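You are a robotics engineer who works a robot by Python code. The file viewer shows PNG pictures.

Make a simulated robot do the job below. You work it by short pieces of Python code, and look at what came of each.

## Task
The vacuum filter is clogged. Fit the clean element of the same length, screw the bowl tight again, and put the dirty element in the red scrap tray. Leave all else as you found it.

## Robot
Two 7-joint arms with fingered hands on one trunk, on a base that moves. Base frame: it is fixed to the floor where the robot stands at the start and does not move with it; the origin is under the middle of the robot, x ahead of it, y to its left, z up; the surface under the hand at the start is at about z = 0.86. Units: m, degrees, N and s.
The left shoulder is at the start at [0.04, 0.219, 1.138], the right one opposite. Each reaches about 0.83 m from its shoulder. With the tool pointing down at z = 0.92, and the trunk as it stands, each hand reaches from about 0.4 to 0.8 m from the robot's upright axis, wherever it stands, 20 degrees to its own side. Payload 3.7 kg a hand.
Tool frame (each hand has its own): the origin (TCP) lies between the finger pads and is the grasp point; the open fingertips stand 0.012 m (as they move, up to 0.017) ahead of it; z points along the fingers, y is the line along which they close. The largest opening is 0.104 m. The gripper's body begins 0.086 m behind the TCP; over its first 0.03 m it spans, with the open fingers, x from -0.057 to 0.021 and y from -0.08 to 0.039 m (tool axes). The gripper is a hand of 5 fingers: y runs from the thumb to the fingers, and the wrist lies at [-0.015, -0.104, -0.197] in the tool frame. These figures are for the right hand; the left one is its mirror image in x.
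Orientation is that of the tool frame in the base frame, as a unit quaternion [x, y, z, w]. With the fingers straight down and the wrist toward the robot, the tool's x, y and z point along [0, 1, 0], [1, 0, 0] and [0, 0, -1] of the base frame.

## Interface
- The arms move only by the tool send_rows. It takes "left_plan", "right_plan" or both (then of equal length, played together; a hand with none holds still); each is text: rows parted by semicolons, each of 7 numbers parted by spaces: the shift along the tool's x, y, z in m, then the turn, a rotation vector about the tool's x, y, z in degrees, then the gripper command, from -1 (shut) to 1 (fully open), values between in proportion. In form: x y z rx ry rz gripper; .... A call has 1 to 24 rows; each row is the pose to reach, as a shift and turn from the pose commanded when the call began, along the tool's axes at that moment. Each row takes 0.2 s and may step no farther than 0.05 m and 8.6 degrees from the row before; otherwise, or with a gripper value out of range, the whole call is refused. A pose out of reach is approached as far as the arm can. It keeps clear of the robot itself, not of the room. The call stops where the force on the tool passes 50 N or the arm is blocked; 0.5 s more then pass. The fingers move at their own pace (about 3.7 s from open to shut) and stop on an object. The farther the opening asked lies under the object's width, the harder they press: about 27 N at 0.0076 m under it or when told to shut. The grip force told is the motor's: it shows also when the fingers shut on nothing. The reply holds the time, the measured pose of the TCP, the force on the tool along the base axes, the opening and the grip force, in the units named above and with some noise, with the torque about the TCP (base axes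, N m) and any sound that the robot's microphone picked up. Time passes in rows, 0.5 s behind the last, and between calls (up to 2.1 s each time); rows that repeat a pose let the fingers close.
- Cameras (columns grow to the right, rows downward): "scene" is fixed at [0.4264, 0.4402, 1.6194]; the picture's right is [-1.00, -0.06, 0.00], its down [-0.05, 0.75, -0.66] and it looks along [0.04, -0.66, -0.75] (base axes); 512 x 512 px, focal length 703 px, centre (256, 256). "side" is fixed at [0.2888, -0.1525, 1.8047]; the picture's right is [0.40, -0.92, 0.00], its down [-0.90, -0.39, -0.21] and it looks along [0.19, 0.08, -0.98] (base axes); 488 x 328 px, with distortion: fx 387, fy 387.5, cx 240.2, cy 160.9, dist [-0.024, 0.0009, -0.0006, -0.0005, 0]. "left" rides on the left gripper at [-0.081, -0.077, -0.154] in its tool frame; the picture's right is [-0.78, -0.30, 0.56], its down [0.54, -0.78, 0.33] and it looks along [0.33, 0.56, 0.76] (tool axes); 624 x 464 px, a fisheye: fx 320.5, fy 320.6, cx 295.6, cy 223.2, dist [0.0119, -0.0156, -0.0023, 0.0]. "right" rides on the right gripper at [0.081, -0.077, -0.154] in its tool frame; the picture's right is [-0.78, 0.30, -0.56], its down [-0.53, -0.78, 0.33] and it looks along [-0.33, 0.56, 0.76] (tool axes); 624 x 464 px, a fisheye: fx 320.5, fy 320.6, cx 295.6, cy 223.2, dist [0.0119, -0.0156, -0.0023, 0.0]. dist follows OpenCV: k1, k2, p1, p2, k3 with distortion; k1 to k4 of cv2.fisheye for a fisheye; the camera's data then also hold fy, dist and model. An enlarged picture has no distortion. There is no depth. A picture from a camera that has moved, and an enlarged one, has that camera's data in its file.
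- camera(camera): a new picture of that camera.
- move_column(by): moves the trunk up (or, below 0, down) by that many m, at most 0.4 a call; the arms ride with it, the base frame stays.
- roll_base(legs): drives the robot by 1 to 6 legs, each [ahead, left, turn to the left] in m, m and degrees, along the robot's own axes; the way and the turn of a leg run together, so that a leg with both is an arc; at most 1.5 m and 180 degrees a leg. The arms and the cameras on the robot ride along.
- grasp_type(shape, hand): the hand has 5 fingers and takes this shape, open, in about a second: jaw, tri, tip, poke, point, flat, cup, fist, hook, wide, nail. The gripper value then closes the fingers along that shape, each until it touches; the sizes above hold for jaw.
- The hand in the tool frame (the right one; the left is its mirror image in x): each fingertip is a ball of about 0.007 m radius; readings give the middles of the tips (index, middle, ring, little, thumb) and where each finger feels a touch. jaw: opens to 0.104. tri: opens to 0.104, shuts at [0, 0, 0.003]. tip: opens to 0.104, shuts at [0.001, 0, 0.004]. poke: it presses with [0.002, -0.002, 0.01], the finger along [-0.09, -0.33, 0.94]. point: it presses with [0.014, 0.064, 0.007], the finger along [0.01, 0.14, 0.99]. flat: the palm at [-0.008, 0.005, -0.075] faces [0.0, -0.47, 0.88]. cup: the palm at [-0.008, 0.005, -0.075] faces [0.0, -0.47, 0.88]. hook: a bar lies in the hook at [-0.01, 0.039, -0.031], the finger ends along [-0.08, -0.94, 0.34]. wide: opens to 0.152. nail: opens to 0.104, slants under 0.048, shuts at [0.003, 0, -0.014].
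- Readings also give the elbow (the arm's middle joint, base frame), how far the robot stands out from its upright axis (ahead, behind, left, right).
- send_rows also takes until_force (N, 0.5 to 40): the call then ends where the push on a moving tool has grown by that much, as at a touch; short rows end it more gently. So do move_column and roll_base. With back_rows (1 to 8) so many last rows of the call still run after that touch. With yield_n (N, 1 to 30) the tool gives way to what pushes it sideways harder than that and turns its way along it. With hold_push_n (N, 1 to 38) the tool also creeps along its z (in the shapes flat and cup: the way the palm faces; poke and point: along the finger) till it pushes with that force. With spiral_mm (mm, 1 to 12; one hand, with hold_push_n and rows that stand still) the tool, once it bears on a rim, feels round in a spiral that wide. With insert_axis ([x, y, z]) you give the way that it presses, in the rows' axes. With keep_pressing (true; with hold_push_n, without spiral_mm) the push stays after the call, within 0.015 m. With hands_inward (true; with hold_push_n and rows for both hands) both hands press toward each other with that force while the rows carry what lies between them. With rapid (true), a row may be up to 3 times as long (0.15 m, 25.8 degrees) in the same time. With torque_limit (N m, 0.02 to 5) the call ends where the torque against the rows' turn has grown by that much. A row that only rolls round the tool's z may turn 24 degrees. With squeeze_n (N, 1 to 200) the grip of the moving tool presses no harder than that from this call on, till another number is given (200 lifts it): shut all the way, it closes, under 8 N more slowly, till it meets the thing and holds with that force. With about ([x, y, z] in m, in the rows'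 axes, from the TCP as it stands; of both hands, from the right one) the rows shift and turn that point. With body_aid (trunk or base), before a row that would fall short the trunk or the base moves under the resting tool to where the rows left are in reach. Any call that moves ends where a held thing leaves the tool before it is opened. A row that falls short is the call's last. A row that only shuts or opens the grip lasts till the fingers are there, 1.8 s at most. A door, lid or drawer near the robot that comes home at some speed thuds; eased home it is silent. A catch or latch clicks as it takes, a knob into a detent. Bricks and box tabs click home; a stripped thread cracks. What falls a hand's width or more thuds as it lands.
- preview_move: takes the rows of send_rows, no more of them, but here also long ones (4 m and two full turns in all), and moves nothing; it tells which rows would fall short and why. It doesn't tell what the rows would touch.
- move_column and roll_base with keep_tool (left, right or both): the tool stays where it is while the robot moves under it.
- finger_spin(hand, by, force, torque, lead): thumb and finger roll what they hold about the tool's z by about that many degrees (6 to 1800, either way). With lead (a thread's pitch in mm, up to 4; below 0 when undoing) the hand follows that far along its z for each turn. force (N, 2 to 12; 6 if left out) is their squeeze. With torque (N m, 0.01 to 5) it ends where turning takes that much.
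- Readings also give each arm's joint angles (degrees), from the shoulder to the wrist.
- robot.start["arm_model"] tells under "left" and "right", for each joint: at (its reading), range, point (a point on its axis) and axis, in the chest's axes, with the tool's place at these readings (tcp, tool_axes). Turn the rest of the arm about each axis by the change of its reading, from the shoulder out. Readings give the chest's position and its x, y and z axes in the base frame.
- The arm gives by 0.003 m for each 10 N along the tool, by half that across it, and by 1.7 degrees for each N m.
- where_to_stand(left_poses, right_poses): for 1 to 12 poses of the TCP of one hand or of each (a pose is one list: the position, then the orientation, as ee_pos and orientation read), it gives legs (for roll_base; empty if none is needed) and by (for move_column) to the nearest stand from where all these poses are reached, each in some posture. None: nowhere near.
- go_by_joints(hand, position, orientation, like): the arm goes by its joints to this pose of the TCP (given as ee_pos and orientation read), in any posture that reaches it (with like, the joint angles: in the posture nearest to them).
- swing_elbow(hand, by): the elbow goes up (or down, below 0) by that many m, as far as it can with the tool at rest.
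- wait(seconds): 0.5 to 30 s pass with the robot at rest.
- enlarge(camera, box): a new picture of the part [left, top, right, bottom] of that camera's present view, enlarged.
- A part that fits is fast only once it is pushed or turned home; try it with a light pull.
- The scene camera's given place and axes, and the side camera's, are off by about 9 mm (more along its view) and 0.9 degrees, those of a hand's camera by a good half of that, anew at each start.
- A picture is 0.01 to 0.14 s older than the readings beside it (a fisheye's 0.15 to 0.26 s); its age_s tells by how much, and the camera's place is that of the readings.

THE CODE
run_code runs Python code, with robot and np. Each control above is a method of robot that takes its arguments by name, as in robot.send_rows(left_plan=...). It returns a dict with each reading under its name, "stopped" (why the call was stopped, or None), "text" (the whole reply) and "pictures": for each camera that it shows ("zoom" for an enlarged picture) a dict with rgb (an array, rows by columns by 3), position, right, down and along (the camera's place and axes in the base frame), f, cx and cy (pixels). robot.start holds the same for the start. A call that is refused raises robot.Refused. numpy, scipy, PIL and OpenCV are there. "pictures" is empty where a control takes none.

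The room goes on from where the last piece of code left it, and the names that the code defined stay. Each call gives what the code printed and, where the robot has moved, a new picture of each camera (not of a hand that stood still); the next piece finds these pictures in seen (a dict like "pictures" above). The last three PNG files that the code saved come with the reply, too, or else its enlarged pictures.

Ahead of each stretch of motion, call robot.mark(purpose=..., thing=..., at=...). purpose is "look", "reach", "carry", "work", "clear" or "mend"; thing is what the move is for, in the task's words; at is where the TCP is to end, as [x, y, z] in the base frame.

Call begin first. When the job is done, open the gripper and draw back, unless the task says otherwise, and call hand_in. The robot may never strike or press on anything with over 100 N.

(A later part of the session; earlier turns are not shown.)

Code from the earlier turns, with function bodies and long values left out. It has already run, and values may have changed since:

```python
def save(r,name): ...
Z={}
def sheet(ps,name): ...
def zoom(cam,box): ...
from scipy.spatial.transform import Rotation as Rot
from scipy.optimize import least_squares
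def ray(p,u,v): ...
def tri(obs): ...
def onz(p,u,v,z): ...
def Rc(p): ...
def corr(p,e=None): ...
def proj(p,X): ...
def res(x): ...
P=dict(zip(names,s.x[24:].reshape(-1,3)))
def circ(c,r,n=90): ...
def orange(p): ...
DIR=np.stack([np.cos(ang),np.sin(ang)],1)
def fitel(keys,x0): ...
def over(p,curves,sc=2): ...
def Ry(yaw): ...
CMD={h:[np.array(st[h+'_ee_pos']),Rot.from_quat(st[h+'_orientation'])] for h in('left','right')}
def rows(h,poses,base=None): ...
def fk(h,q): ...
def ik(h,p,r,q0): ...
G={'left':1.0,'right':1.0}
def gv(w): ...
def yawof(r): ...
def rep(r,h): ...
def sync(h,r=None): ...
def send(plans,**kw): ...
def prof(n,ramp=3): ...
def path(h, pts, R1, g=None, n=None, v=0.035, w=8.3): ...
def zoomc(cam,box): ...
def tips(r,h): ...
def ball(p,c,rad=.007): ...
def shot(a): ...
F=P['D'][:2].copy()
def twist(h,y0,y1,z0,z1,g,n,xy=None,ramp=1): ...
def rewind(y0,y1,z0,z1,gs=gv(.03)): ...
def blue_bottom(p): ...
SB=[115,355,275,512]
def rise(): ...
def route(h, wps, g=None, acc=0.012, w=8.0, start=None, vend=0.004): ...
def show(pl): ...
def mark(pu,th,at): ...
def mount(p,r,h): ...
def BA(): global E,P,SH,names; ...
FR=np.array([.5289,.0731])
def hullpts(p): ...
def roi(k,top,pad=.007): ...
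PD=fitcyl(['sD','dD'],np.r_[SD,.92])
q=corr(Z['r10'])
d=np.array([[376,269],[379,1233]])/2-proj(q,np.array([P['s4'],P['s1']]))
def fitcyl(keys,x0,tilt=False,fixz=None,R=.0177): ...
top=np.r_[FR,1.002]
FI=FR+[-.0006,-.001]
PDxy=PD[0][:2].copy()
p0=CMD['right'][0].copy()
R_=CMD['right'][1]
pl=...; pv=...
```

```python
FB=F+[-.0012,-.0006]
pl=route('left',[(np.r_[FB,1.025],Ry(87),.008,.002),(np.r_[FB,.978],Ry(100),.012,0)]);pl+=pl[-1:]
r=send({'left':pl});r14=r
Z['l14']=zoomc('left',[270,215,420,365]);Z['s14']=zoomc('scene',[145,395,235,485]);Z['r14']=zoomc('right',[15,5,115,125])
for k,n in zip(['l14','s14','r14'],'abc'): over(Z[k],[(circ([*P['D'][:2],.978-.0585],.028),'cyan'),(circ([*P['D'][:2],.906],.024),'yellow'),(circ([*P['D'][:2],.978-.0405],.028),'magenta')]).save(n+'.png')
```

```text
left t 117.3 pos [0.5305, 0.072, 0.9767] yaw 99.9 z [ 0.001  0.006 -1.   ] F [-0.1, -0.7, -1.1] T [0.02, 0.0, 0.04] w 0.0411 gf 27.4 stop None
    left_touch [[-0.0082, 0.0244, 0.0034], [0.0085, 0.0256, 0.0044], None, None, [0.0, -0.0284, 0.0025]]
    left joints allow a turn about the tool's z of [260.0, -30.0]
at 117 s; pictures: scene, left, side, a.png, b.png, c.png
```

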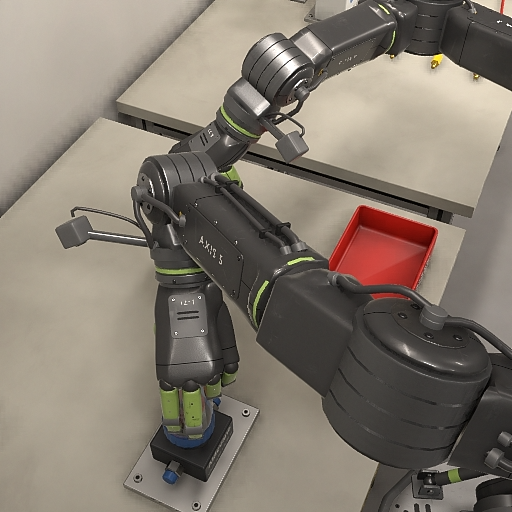

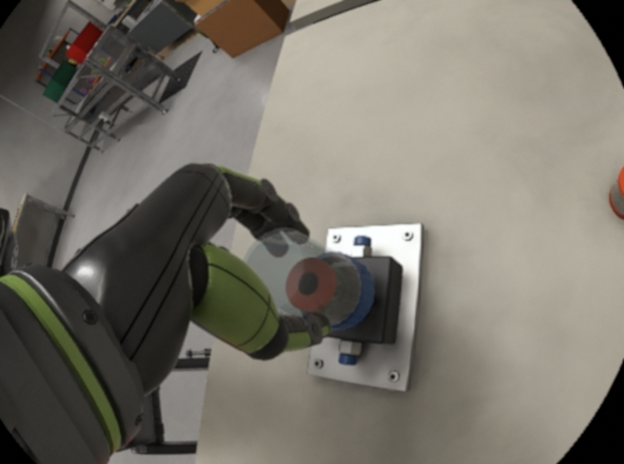

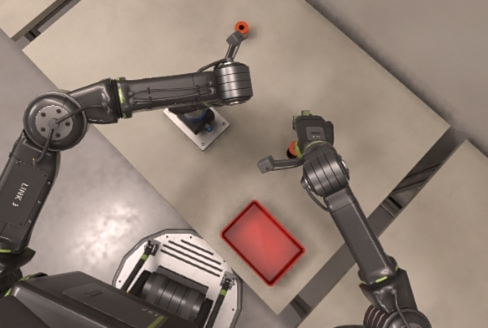

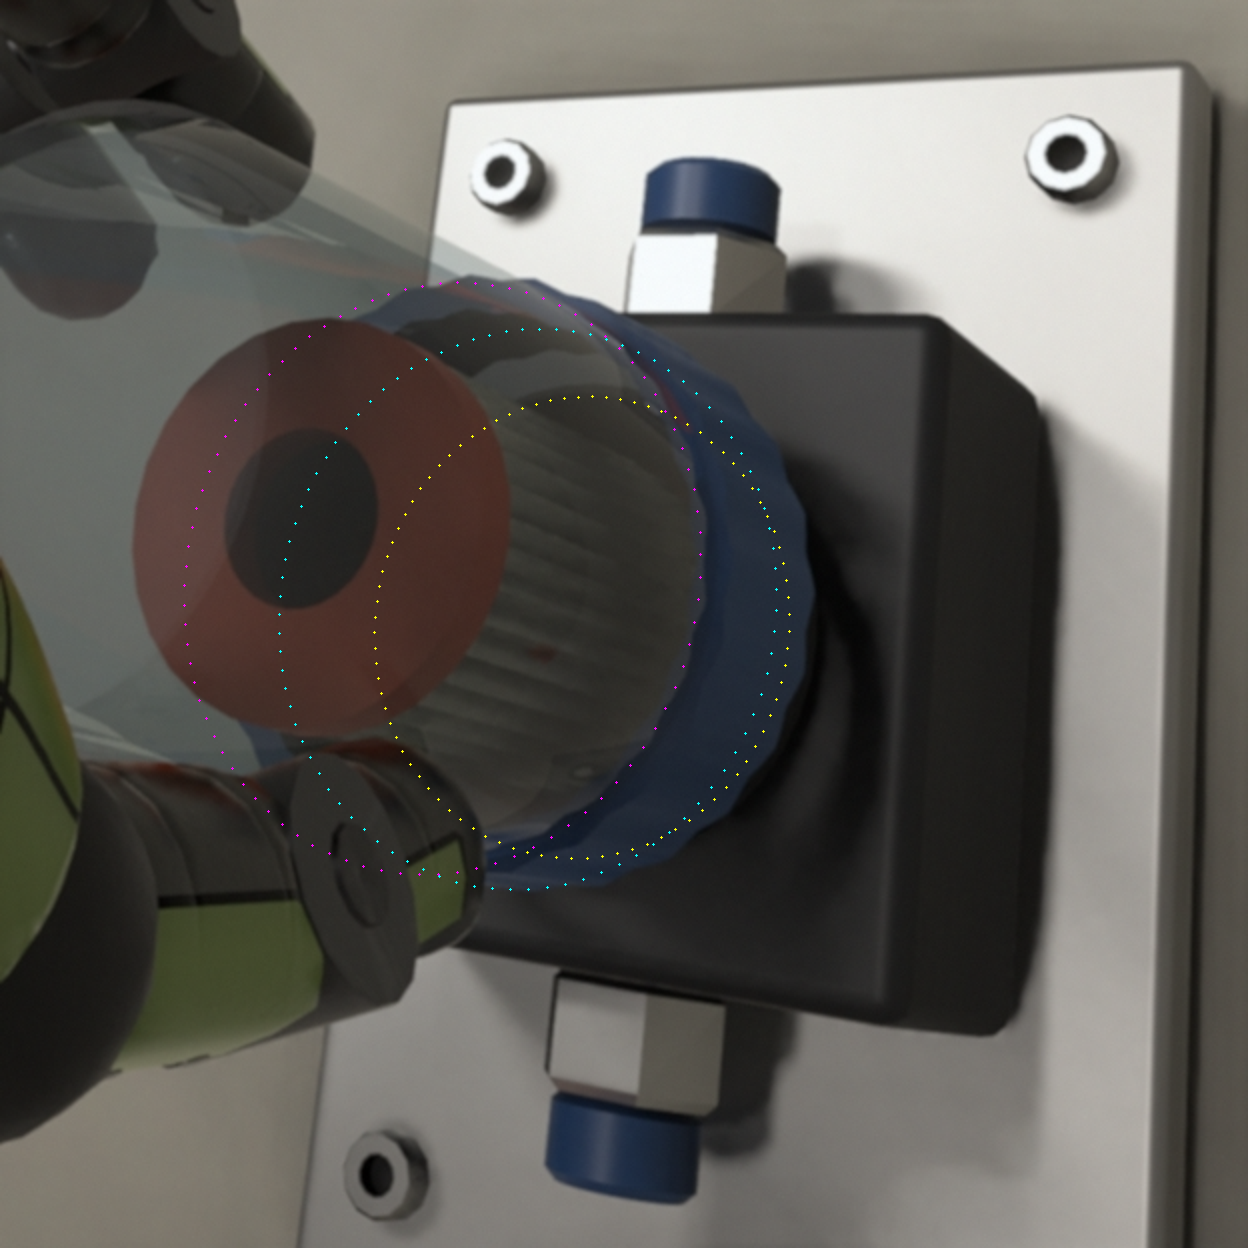

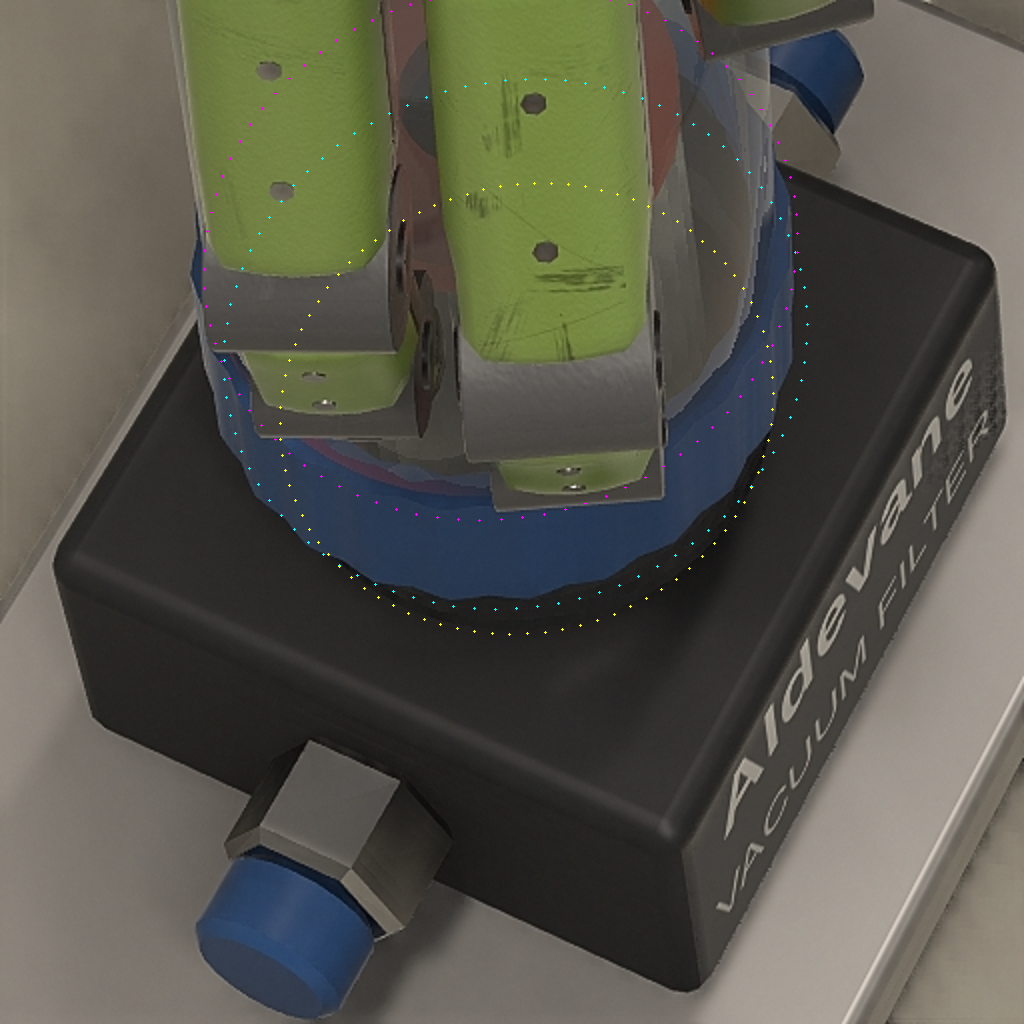

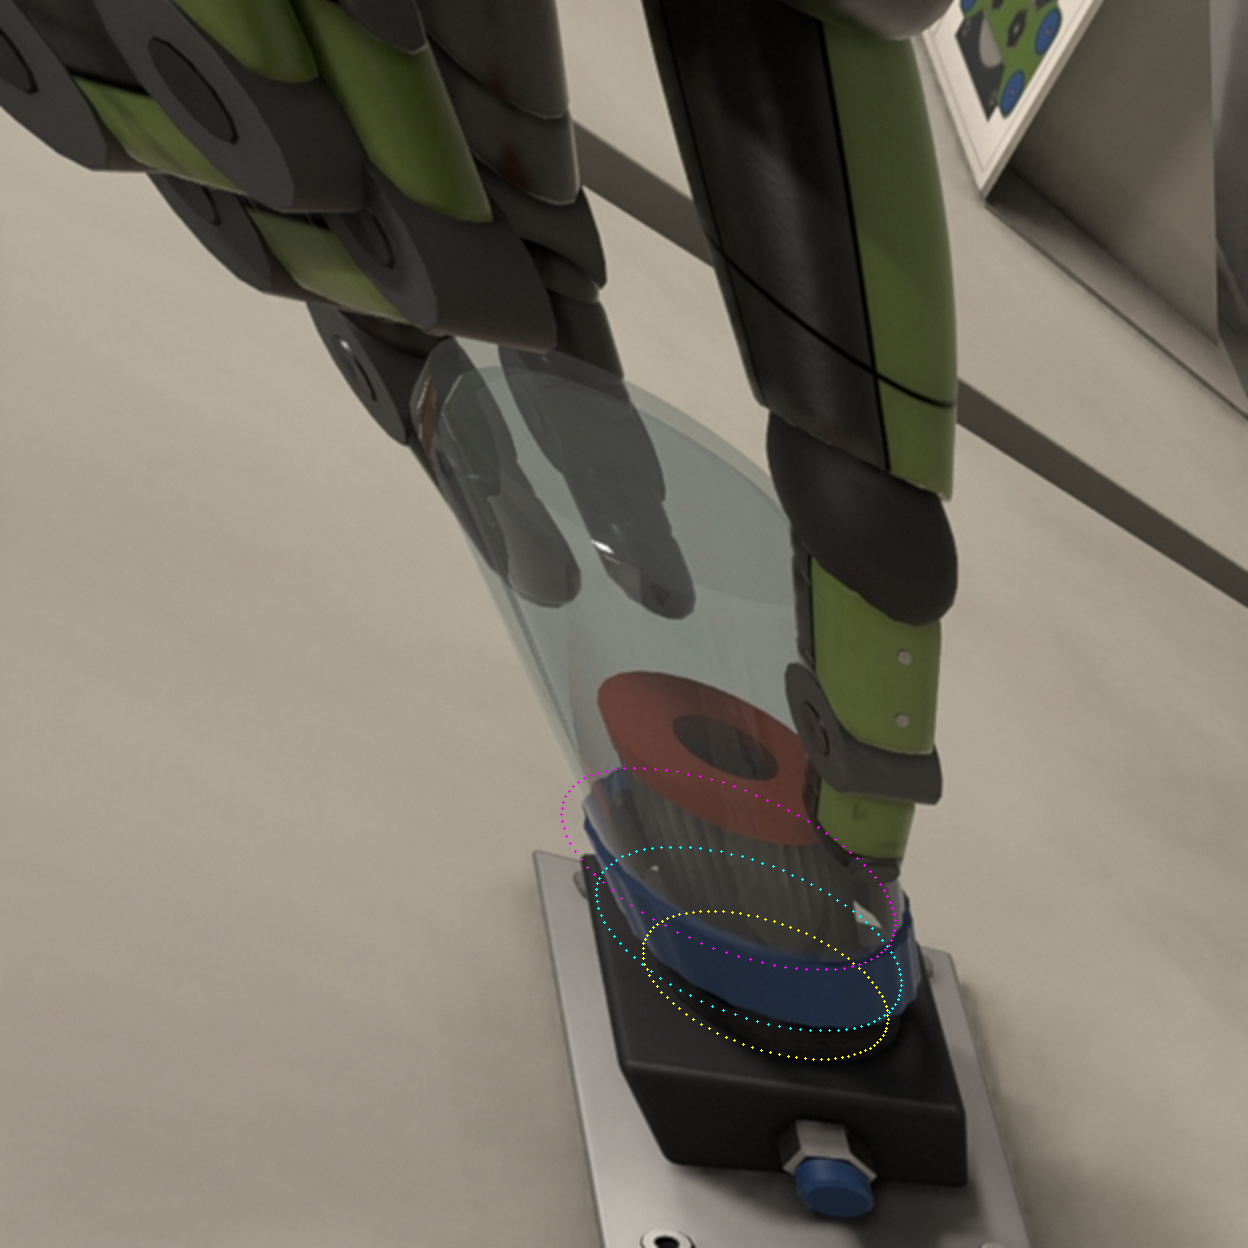

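```python
FB2=FB+[-.0011,.0007]
pl=[(np.r_[FB2,z],Ry(100),G['left']) for z in(.9765,.975,.9735,.972,.971,.970,.969,.968,.967,.966)]
r=send({'left':pl},until_force=5);r15=r
print(rise())
Z['r15']=zoomc('right',[25,15,105,95]);Z['l15']=zoomc('left',[240,195,450,405]);sheet([Z['r15'],Z['l15']],'a.png')
```

```text
left t 119.6 pos [0.5283, 0.073, 0.9692] yaw 99.8 z [ 0.004  0.002 -1.   ] F [3.5, -1.1, -0.1] T [-0.08, 0.0, -0.06] w 0.0411 gf 27.3 stop stopped in row 9 (left hand): the force on the tool changed by as much as was asked; the commanded pose now lies on the row's line, as far along as the tool got
    left_touch [[-0.0071, 0.0253, 0.0036], [0.0081, 0.026, 0.0037], None, None, [-0.0013, -0.0281, 0.003]]
    left joints allow a turn about the tool's z of [260.0, -40.0]
    stopped in row 9 (left hand) the force on the tool changed by as much as was asked; the commanded pose now lies on the row's line, as far along as the tool got
5.756577996000115
at 120 s; pictures: scene, left, side, b.png, a.png
```

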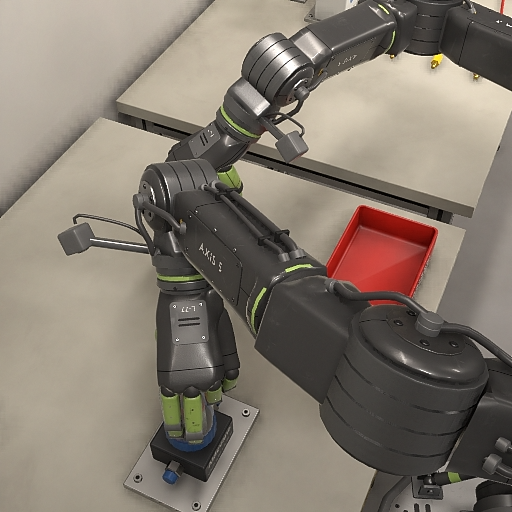

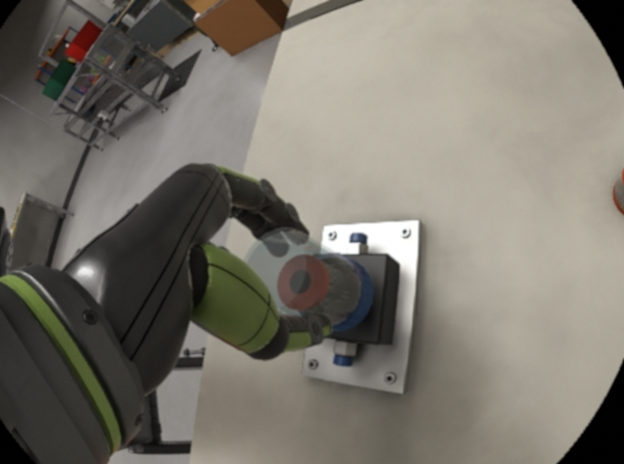

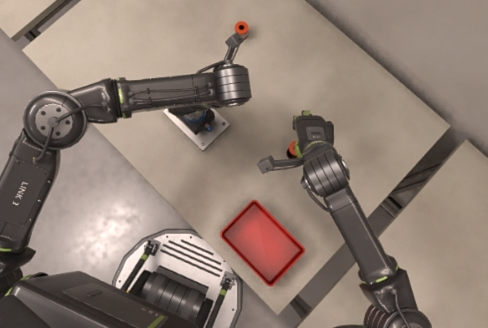

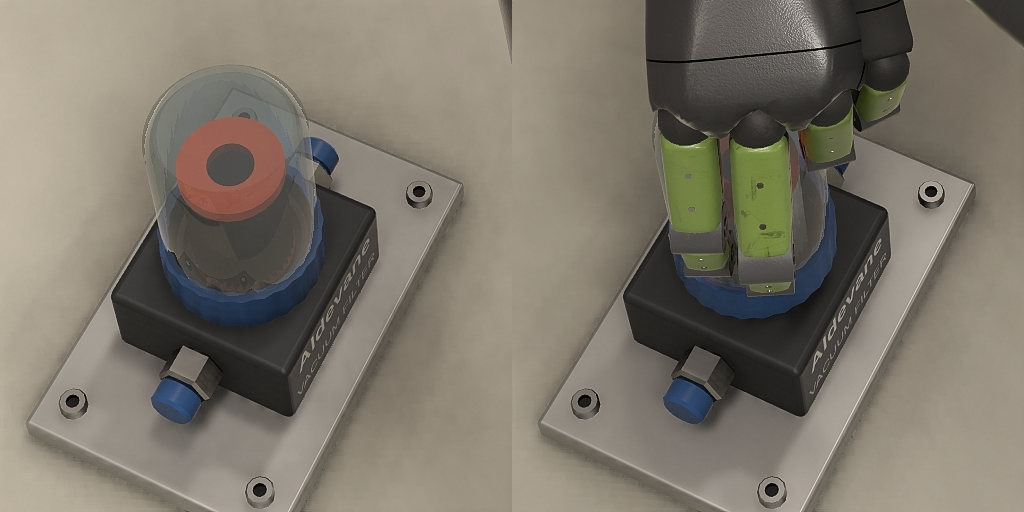

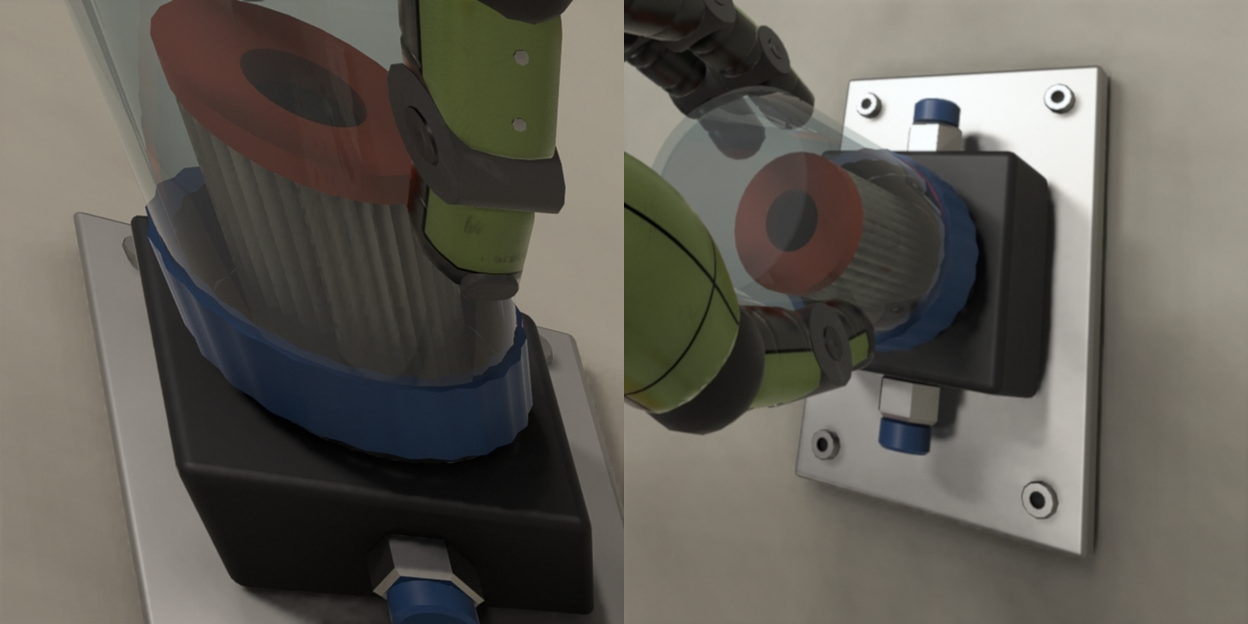

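```python
CMD['left']=[np.r_[FB2,.9695],Ry(100)]
mark('work','filter bowl (screw tight)',np.r_[F,.965])
pl=[]
for i,s_ in enumerate(prof(24,1)):
    xy=FB2+(F-FB2)*min(1,.4+s_*1.5);z=.9695-.0015*min(1,(i+1)/2)-.0011*s_
    pl.append((np.r_[xy,z],Ry(100-200*s_),G['left']))
r=send({'left':pl},torque_limit=.3)
Z['r16']=zoomc('right',[25,15,105,95]);sheet([Z['r15'],Z['r16']],'a.png')
```

```text
left t 124.8 pos [0.5281, 0.072, 0.9684] yaw -100.3 z [ 0.004 -0.002 -1.   ] F [-4.3, -2.0, 3.4] T [-0.02, -0.02, 0.0] w 0.0409 gf 27.1 stop None
    left_touch [[-0.0066, 0.0259, 0.0039], [0.0079, 0.0265, 0.0048], None, None, [-0.0003, -0.0268, 0.0032]]
    left joints allow a turn about the tool's z of [60.0, -240.0]
at 125 s; pictures: scene, left, side, a.png
```

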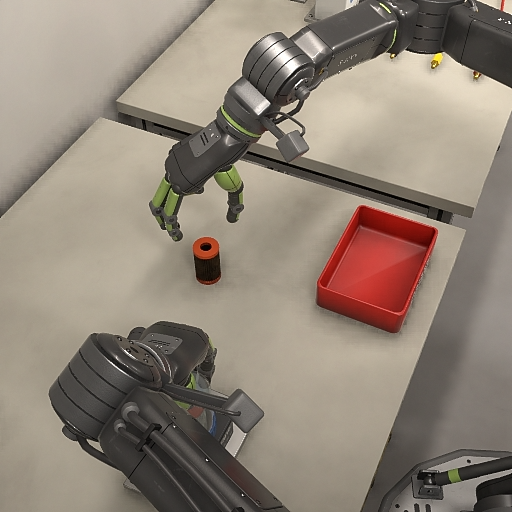

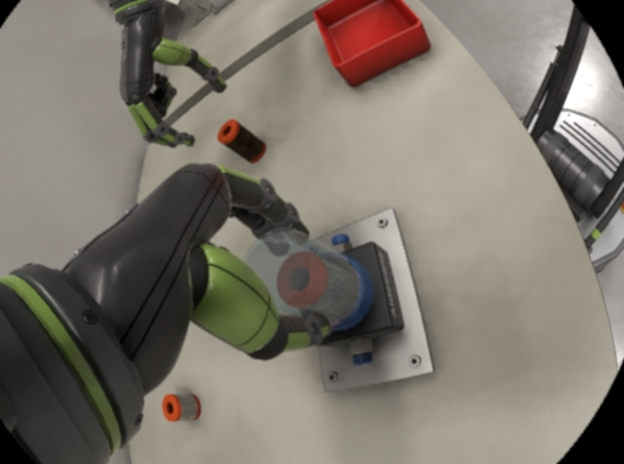

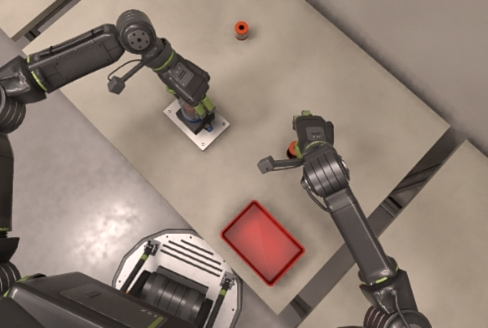

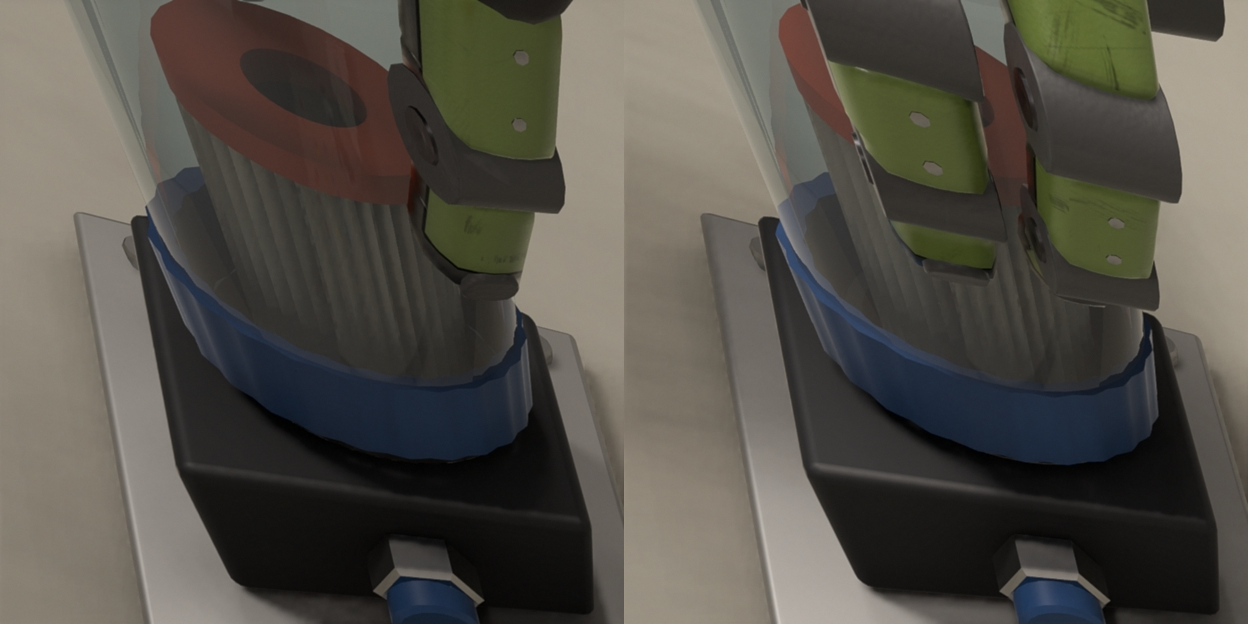

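```python
zc=.9669;total=200
for k in range(3):
    z1=.968-.001*k
    r=rewind(-100,100,zc,z1);h_=rise();print('turned',total,'rise',h_)
    if r['stopped'] or r['left_gripper_force']<15 or np.linalg.norm(r['left_wrist_force'])>10 or abs(h_-(5.8-total/187))>.6: break
    zc=z1-.0018
    r=send({'left':twist('left',100,-100,z1,zc,gv(.03),24)},torque_limit=.3)
    if r['stopped']: break
    total+=200
Z['r17']=zoomc('right',[25,15,105,95]);sheet([Z['r15'],Z['r17']],'a.png');print(total)
```

```text
left t 131.3 pos [0.5302, 0.0732, 0.9669] yaw 99.9 z [ 0.002  0.004 -1.   ] F [1.5, -1.1, 0.1] T [-0.05, 0.02, 0.0] w 0.0424 gf 26.9 stop None
    left_touch [[-0.0062, 0.0249, 0.0034], [0.0091, 0.0255, 0.0039], None, None, [-0.0001, -0.0271, 0.0026]]
    left joints allow a turn about the tool's z of [260.0, -40.0]
turned 200 rise 4.613017131038854
left t 136.6 pos [0.527, 0.0734, 0.966] yaw -100.2 z [-0.002  0.    -1.   ] F [-7.5, -2.6, 0.0] T [-0.04, 0.04, 0.01] w 0.0416 gf 26.7 stop None
    left_touch [[-0.0086, 0.0261, 0.0036], [0.0076, 0.0273, 0.0033], None, None, [0.0022, -0.0265, 0.0031]]
    left joints allow a turn about the tool's z of [60.0, -240.0]
left t 143.6 pos [0.5308, 0.073, 0.9662] yaw 99.9 z [ 0.008  0.001 -1.   ] F [1.0, -2.5, 0.7] T [-0.07, 0.0, 0.08] w 0.043 gf 27.3 stop None
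    left_touch [[-0.0077, 0.025, 0.0045], [0.0068, 0.0269, 0.0038], None, None, [0.0012, -0.0285, 0.0026]]
    left joints allow a turn about the tool's z of [260.0, -40.0]
turned 400 rise 3.535552058251975
left t 148.9 pos [0.5271, 0.0733, 0.9656] yaw -100.2 z [ 0.002  0.004 -1.   ] F [-6.5, -2.5, 0.2] T [-0.03, 0.05, 0.06] w 0.0419 gf 27.3 stop None
    left_touch [[-0.0089, 0.0263, 0.0047], [0.0075, 0.027, 0.0034], None, None, [0.0017, -0.0284, 0.0026]]
    left joints allow a turn about the tool's z of [60.0, -240.0]
left t 155.8 pos [0.5296, 0.0741, 0.9651] yaw 100.0 z [-0.     0.004 -1.   ] F [-0.5, -1.4, 0.0] T [-0.03, -0.01, -0.03] w 0.0424 gf 26.9 stop None
    left_touch [[-0.008, 0.0257, 0.0038], [0.0075, 0.0267, 0.0042], None, None, [0.0002, -0.0276, 0.0026]]
    left joints allow a turn about the tool's z of [260.0, -40.0]
turned 600 rise 2.4484797577829553
left t 161.0 pos [0.5268, 0.0732, 0.9648] yaw -100.1 z [ 0.002 -0.004 -1.   ] F [-5.7, -2.5, 1.0] T [-0.11, 0.06, 0.06] w 0.0415 gf 27.1 stop None
    left_touch [[-0.0086, 0.0257, 0.0039], [0.0069, 0.0269, 0.0034], None, None, [0.0005, -0.027, 0.0031]]
    left joints allow a turn about the tool's z of [60.0, -240.0]
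800
at 161 s; pictures: scene, left, side, b.png, a.png
```

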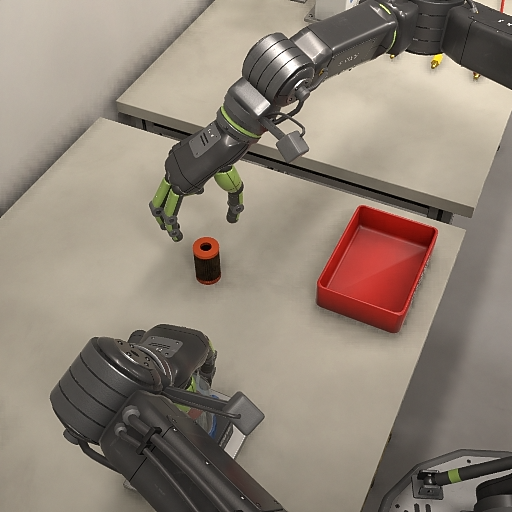

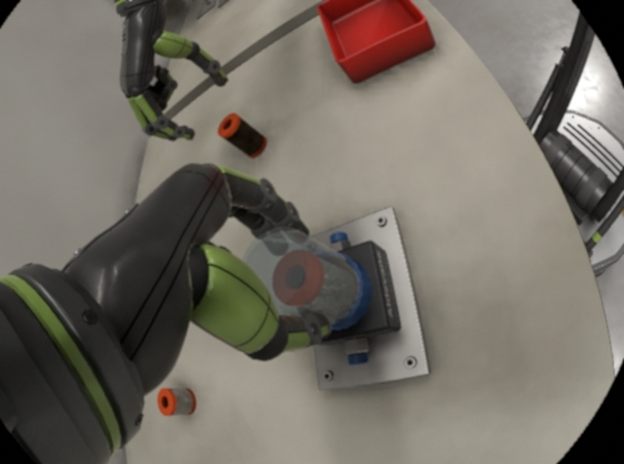

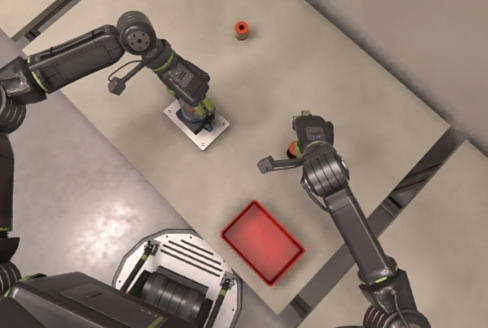

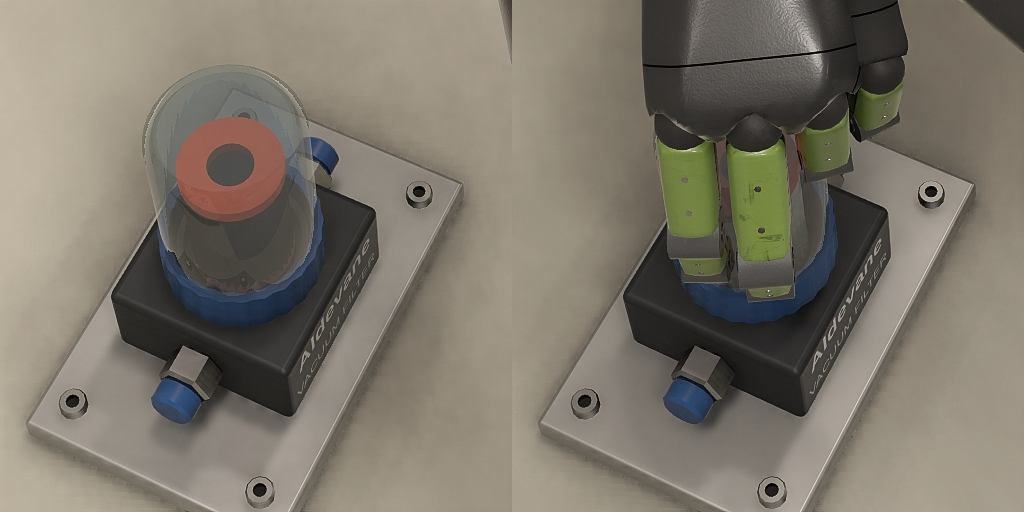

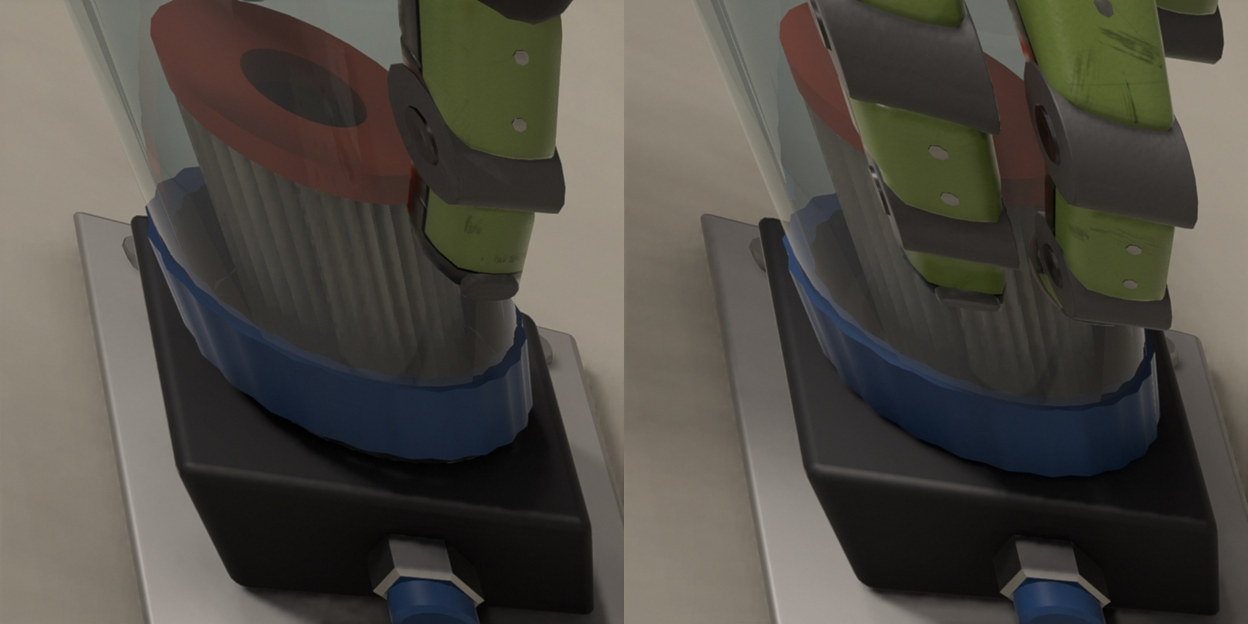

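```python
def rewind2(y0,y1,z0,z1,newF):
    global F
    go=gv(.068);pl=[(np.r_[F,z0],Ry(y0),go)];F=np.array(newF)
    pl+=[(np.r_[F,z1],Ry(y0+(y1-y0)*s),go) for s in prof(int(abs(y1-y0)/14)+2,2)]
    pl+=[(np.r_[F,z1],Ry(y1),gv(.03))]
    return send({'left':pl})
z1=.9655
r=rewind2(-100,100,zc,z1,F+[-.0006,-.0004]);h_=rise();print('turned',total,'rise',h_)
if r['stopped'] is None and r['left_gripper_force']>15:
    zc=z1-.0018
    r=send({'left':twist('left',100,-100,z1,zc,gv(.03),24)},torque_limit=.3)
    if r['stopped'] is None:
        total+=200
        r=rewind2(-100,50,zc,.965,F);print('turned',total,'rise',rise())
Z['r18']=zoomc('right',[25,15,105,95]);sheet([Z['r17'],Z['r18']],'a.png')
```

```text
left t 167.5 pos [0.5294, 0.0743, 0.9656] yaw 99.9 z [ 0.004  0.002 -1.   ] F [0.2, -0.7, 0.6] T [0.0, 0.02, -0.07] w 0.0419 gf 26.6 stop None
    left_touch [[-0.0076, 0.0259, 0.0043], [0.009, 0.0264, 0.0038], None, None, [-0.0003, -0.0267, 0.0033]]
    left joints allow a turn about the tool's z of [260.0, -40.0]
turned 800 rise 1.4094673689778239
left t 172.8 pos [0.5271, 0.0733, 0.9636] yaw -100.1 z [ 0.008  0.001 -1.   ] F [-5.5, -1.8, 0.9] T [-0.09, 0.03, 0.04] w 0.0411 gf 26.6 stop None
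    left_touch [[-0.0068, 0.026, 0.0041], [0.0082, 0.0253, 0.0041], None, None, [-0.0001, -0.0266, 0.0031]]
    left joints allow a turn about the tool's z of [60.0, -240.0]
left t 178.6 pos [0.5293, 0.0721, 0.9647] yaw 49.8 z [ 0.005  0.007 -1.   ] F [0.1, -1.9, -0.1] T [-0.07, 0.02, -0.02] w 0.0417 gf 27.0 stop None
    left_touch [[-0.0073, 0.0262, 0.0038], [0.0088, 0.026, 0.0035], None, None, [0.0006, -0.0279, 0.0023]]
    left joints allow a turn about the tool's z of [210.0, -90.0]
turned 1000 rise 0.3419859598023115
at 179 s; pictures: scene, left, side, b.png, a.png
```

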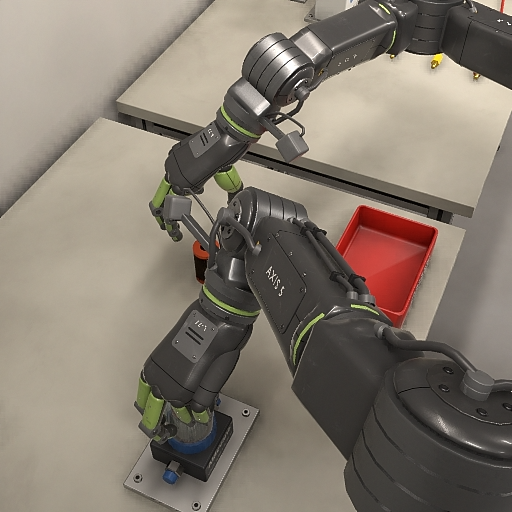

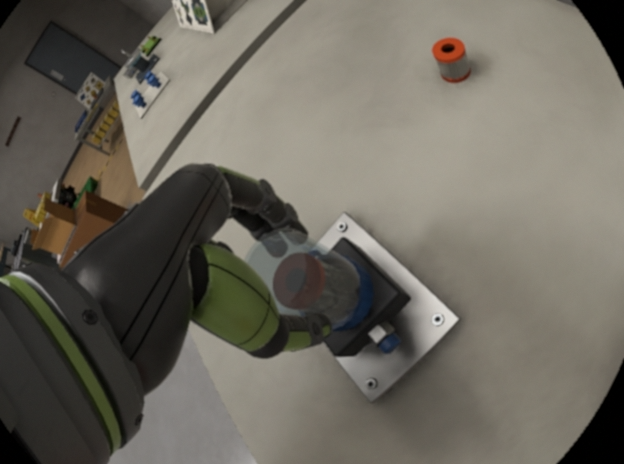

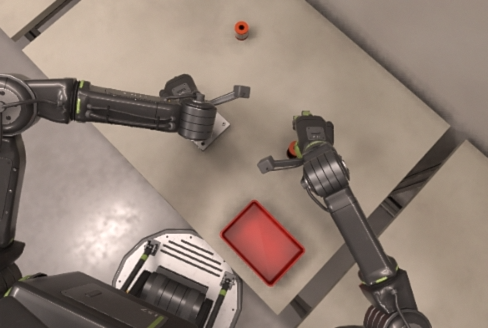

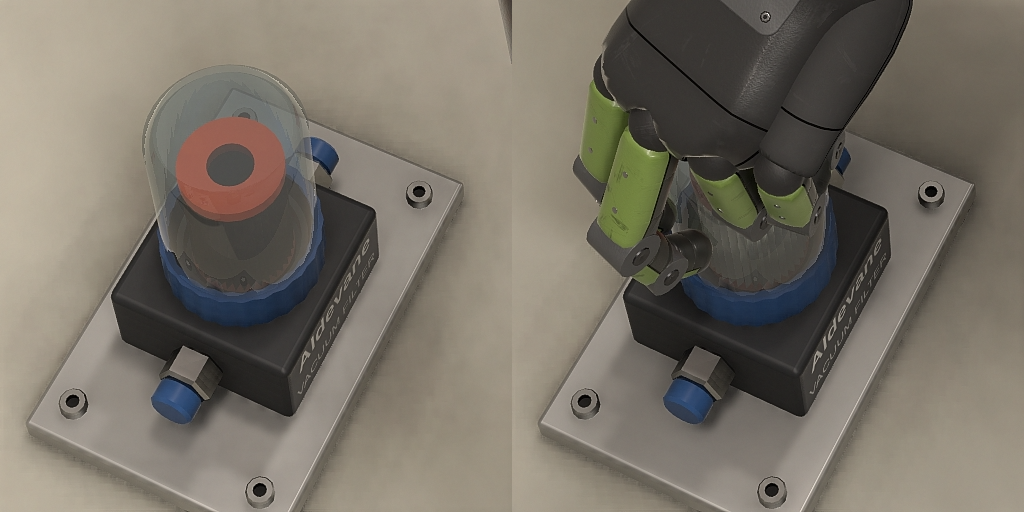

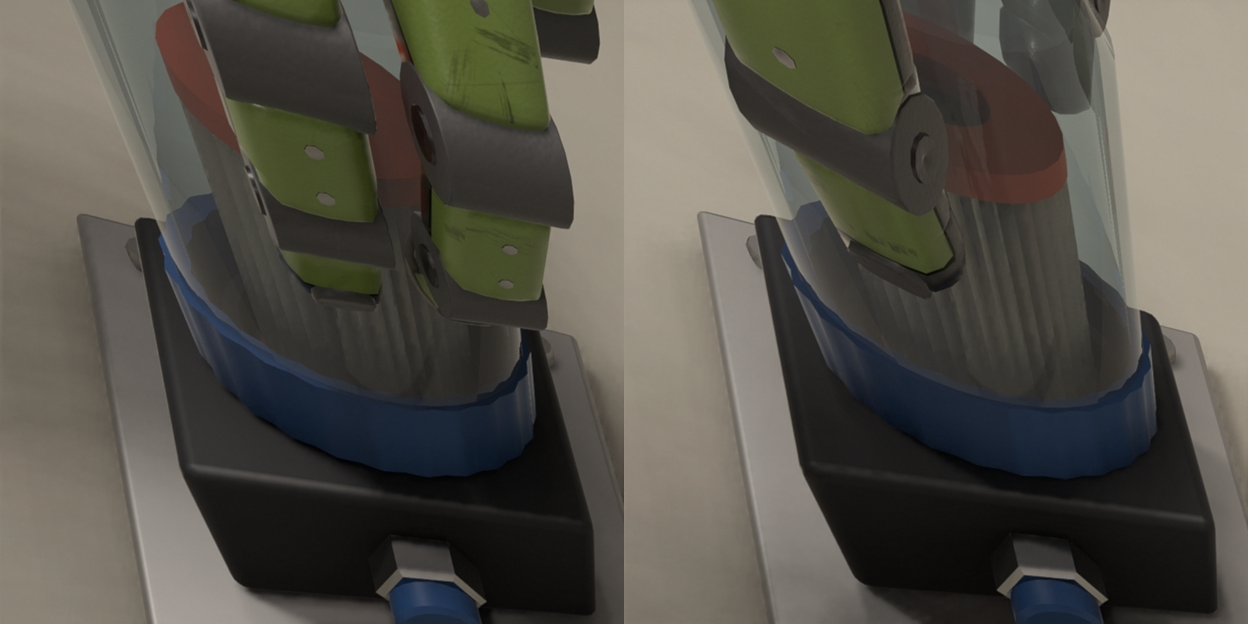

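```python
ys=list(np.arange(44,9,-6.))+list(np.arange(10,-43,-3.));print(len(ys))
pl=[(np.r_[F,.965-.001*(50-y)/90],Ry(y),gv(.03)) for y in ys]
r=send({'left':pl},torque_limit=.55);r19=r;print(r['left_fingertips']);print(rise())
Z['r19']=zoomc('right',[25,15,105,95]);sheet([Z['r18'],Z['r19']],'a.png')
```

```text
24
left t 184.3 pos [0.5279, 0.073, 0.9629] yaw -24.6 z [ 0.005  0.003 -1.   ] F [-0.8, -2.5, 0.9] T [0.0, -0.07, 0.48] w 0.0401 gf 27.2 stop stopped in row 21 (left hand): the torque grew by the amount asked; the commanded pose is now the measured one
    left_touch [[-0.0073, 0.0253, 0.0043], [0.0077, 0.0257, 0.0041], None, None, [-0.0027, -0.0275, 0.0035]]
    left joints allow a turn about the tool's z of [130.0, -160.0]
    stopped in row 21 (left hand) the torque grew by the amount asked; the commanded pose is now the measured one
[[-0.0093, 0.0287, 0.0042], [0.0088, 0.0295, 0.0038], [0.0242, -0.0036, -0.0657], [0.0373, -0.0056, -0.0704], [-0.0031, -0.0325, 0.0029]]
0.16318601151004106
at 184 s; pictures: scene, left, side, b.png, a.png
```

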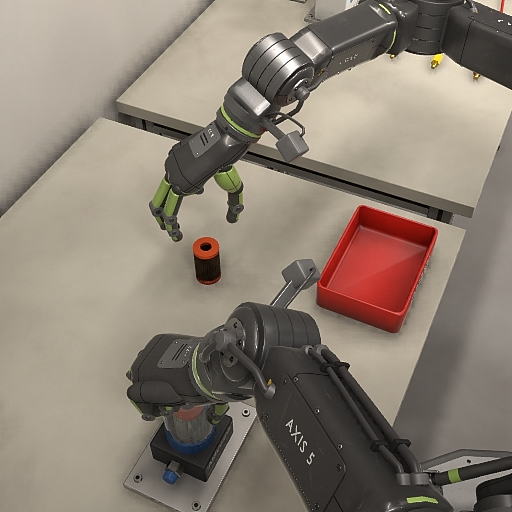

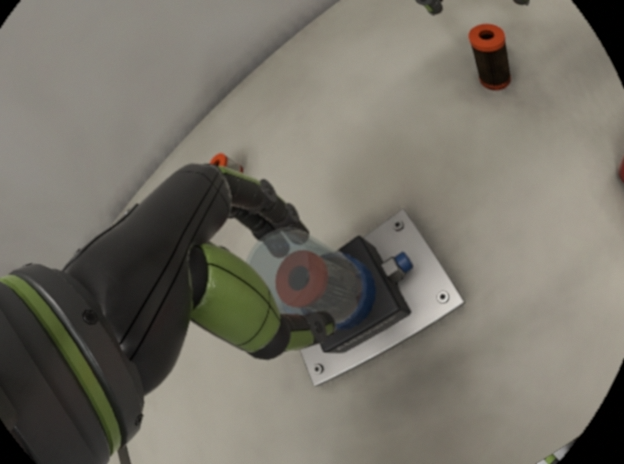

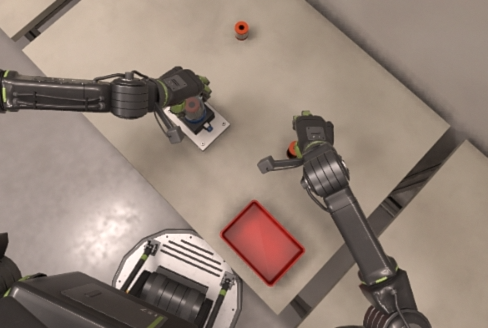

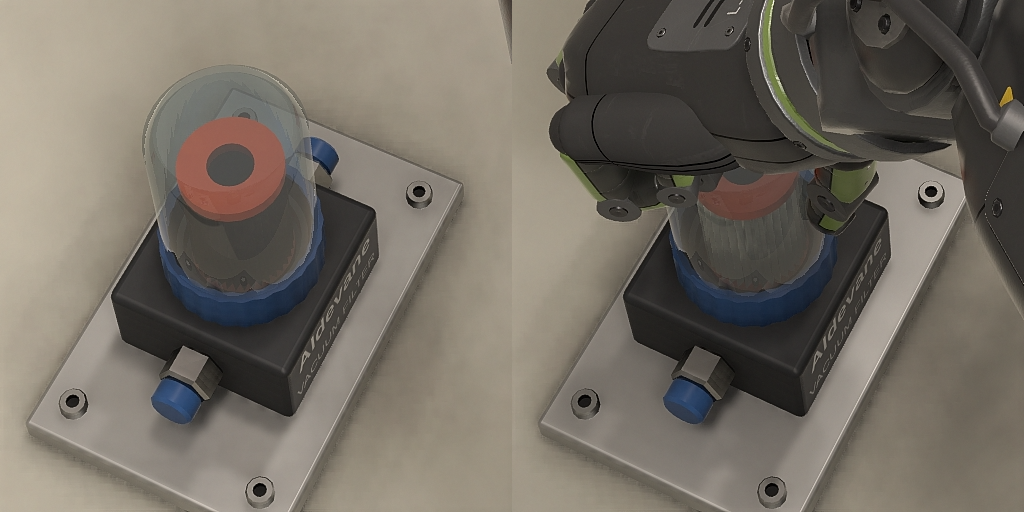

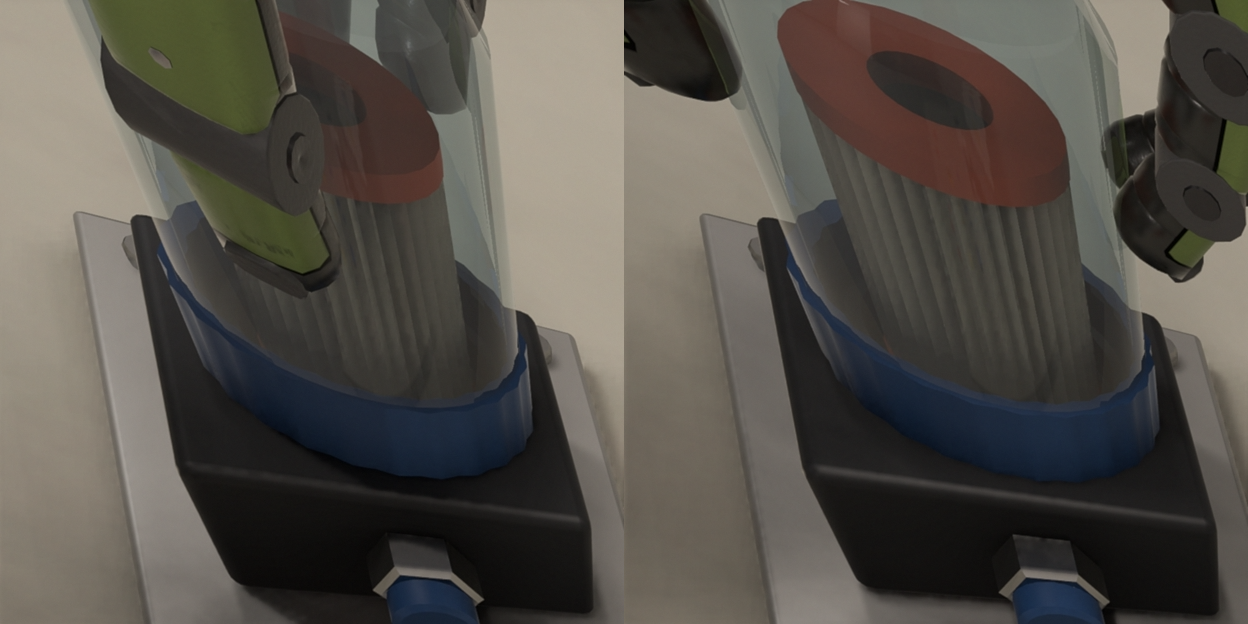

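```python
SR=[150,405,235,490]
a0=zoomc('scene',SR);l0=zoomc('left',[310,240,400,340])
y0=yawof(CMD['left'][1]);p0=CMD['left'][0].copy();R_=CMD['left'][1]
pl=[(p0,Rot.from_euler('z',-d,degrees=True)*R_,gv(.03)) for d in np.arange(1.2,15,1.2)]
r=send({'left':pl},torque_limit=.35);r20=r;print(r['left_fingertips']);print(rise())
a1=zoomc('scene',SR);l1=zoomc('left',[310,240,400,340]);Z['r20']=zoomc('right',[25,15,105,95])
sheet([a0,a1],'a.png');sheet([Z['r19'],Z['r20']],'b.png');sheet([l0,l1],'c.png')
```

```text
left t 185.8 pos [0.5276, 0.0725, 0.963] yaw -26.4 z [ 0.004  0.005 -1.   ] F [-2.6, -2.9, -0.4] T [-0.04, -0.07, 0.67] w 0.0404 gf 27.1 stop stopped in row 4 (left hand): the torque grew by the amount asked; the commanded pose is now the measured one
    left_touch [[-0.0065, 0.0256, 0.0038], [0.0095, 0.0246, 0.0038], None, None, [-0.0014, -0.0277, 0.0023]]
    left joints allow a turn about the tool's z of [130.0, -160.0]
    stopped in row 4 (left hand) the torque grew by the amount asked; the commanded pose is now the measured one
[[-0.0093, 0.0287, 0.0042], [0.0083, 0.0293, 0.0033], [0.0242, -0.0036, -0.0657], [0.0373, -0.0056, -0.0704], [-0.002, -0.0321, 0.0034]]
0.14043384835472558
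at 186 s; pictures: scene, side, a.png, b.png, c.png
```

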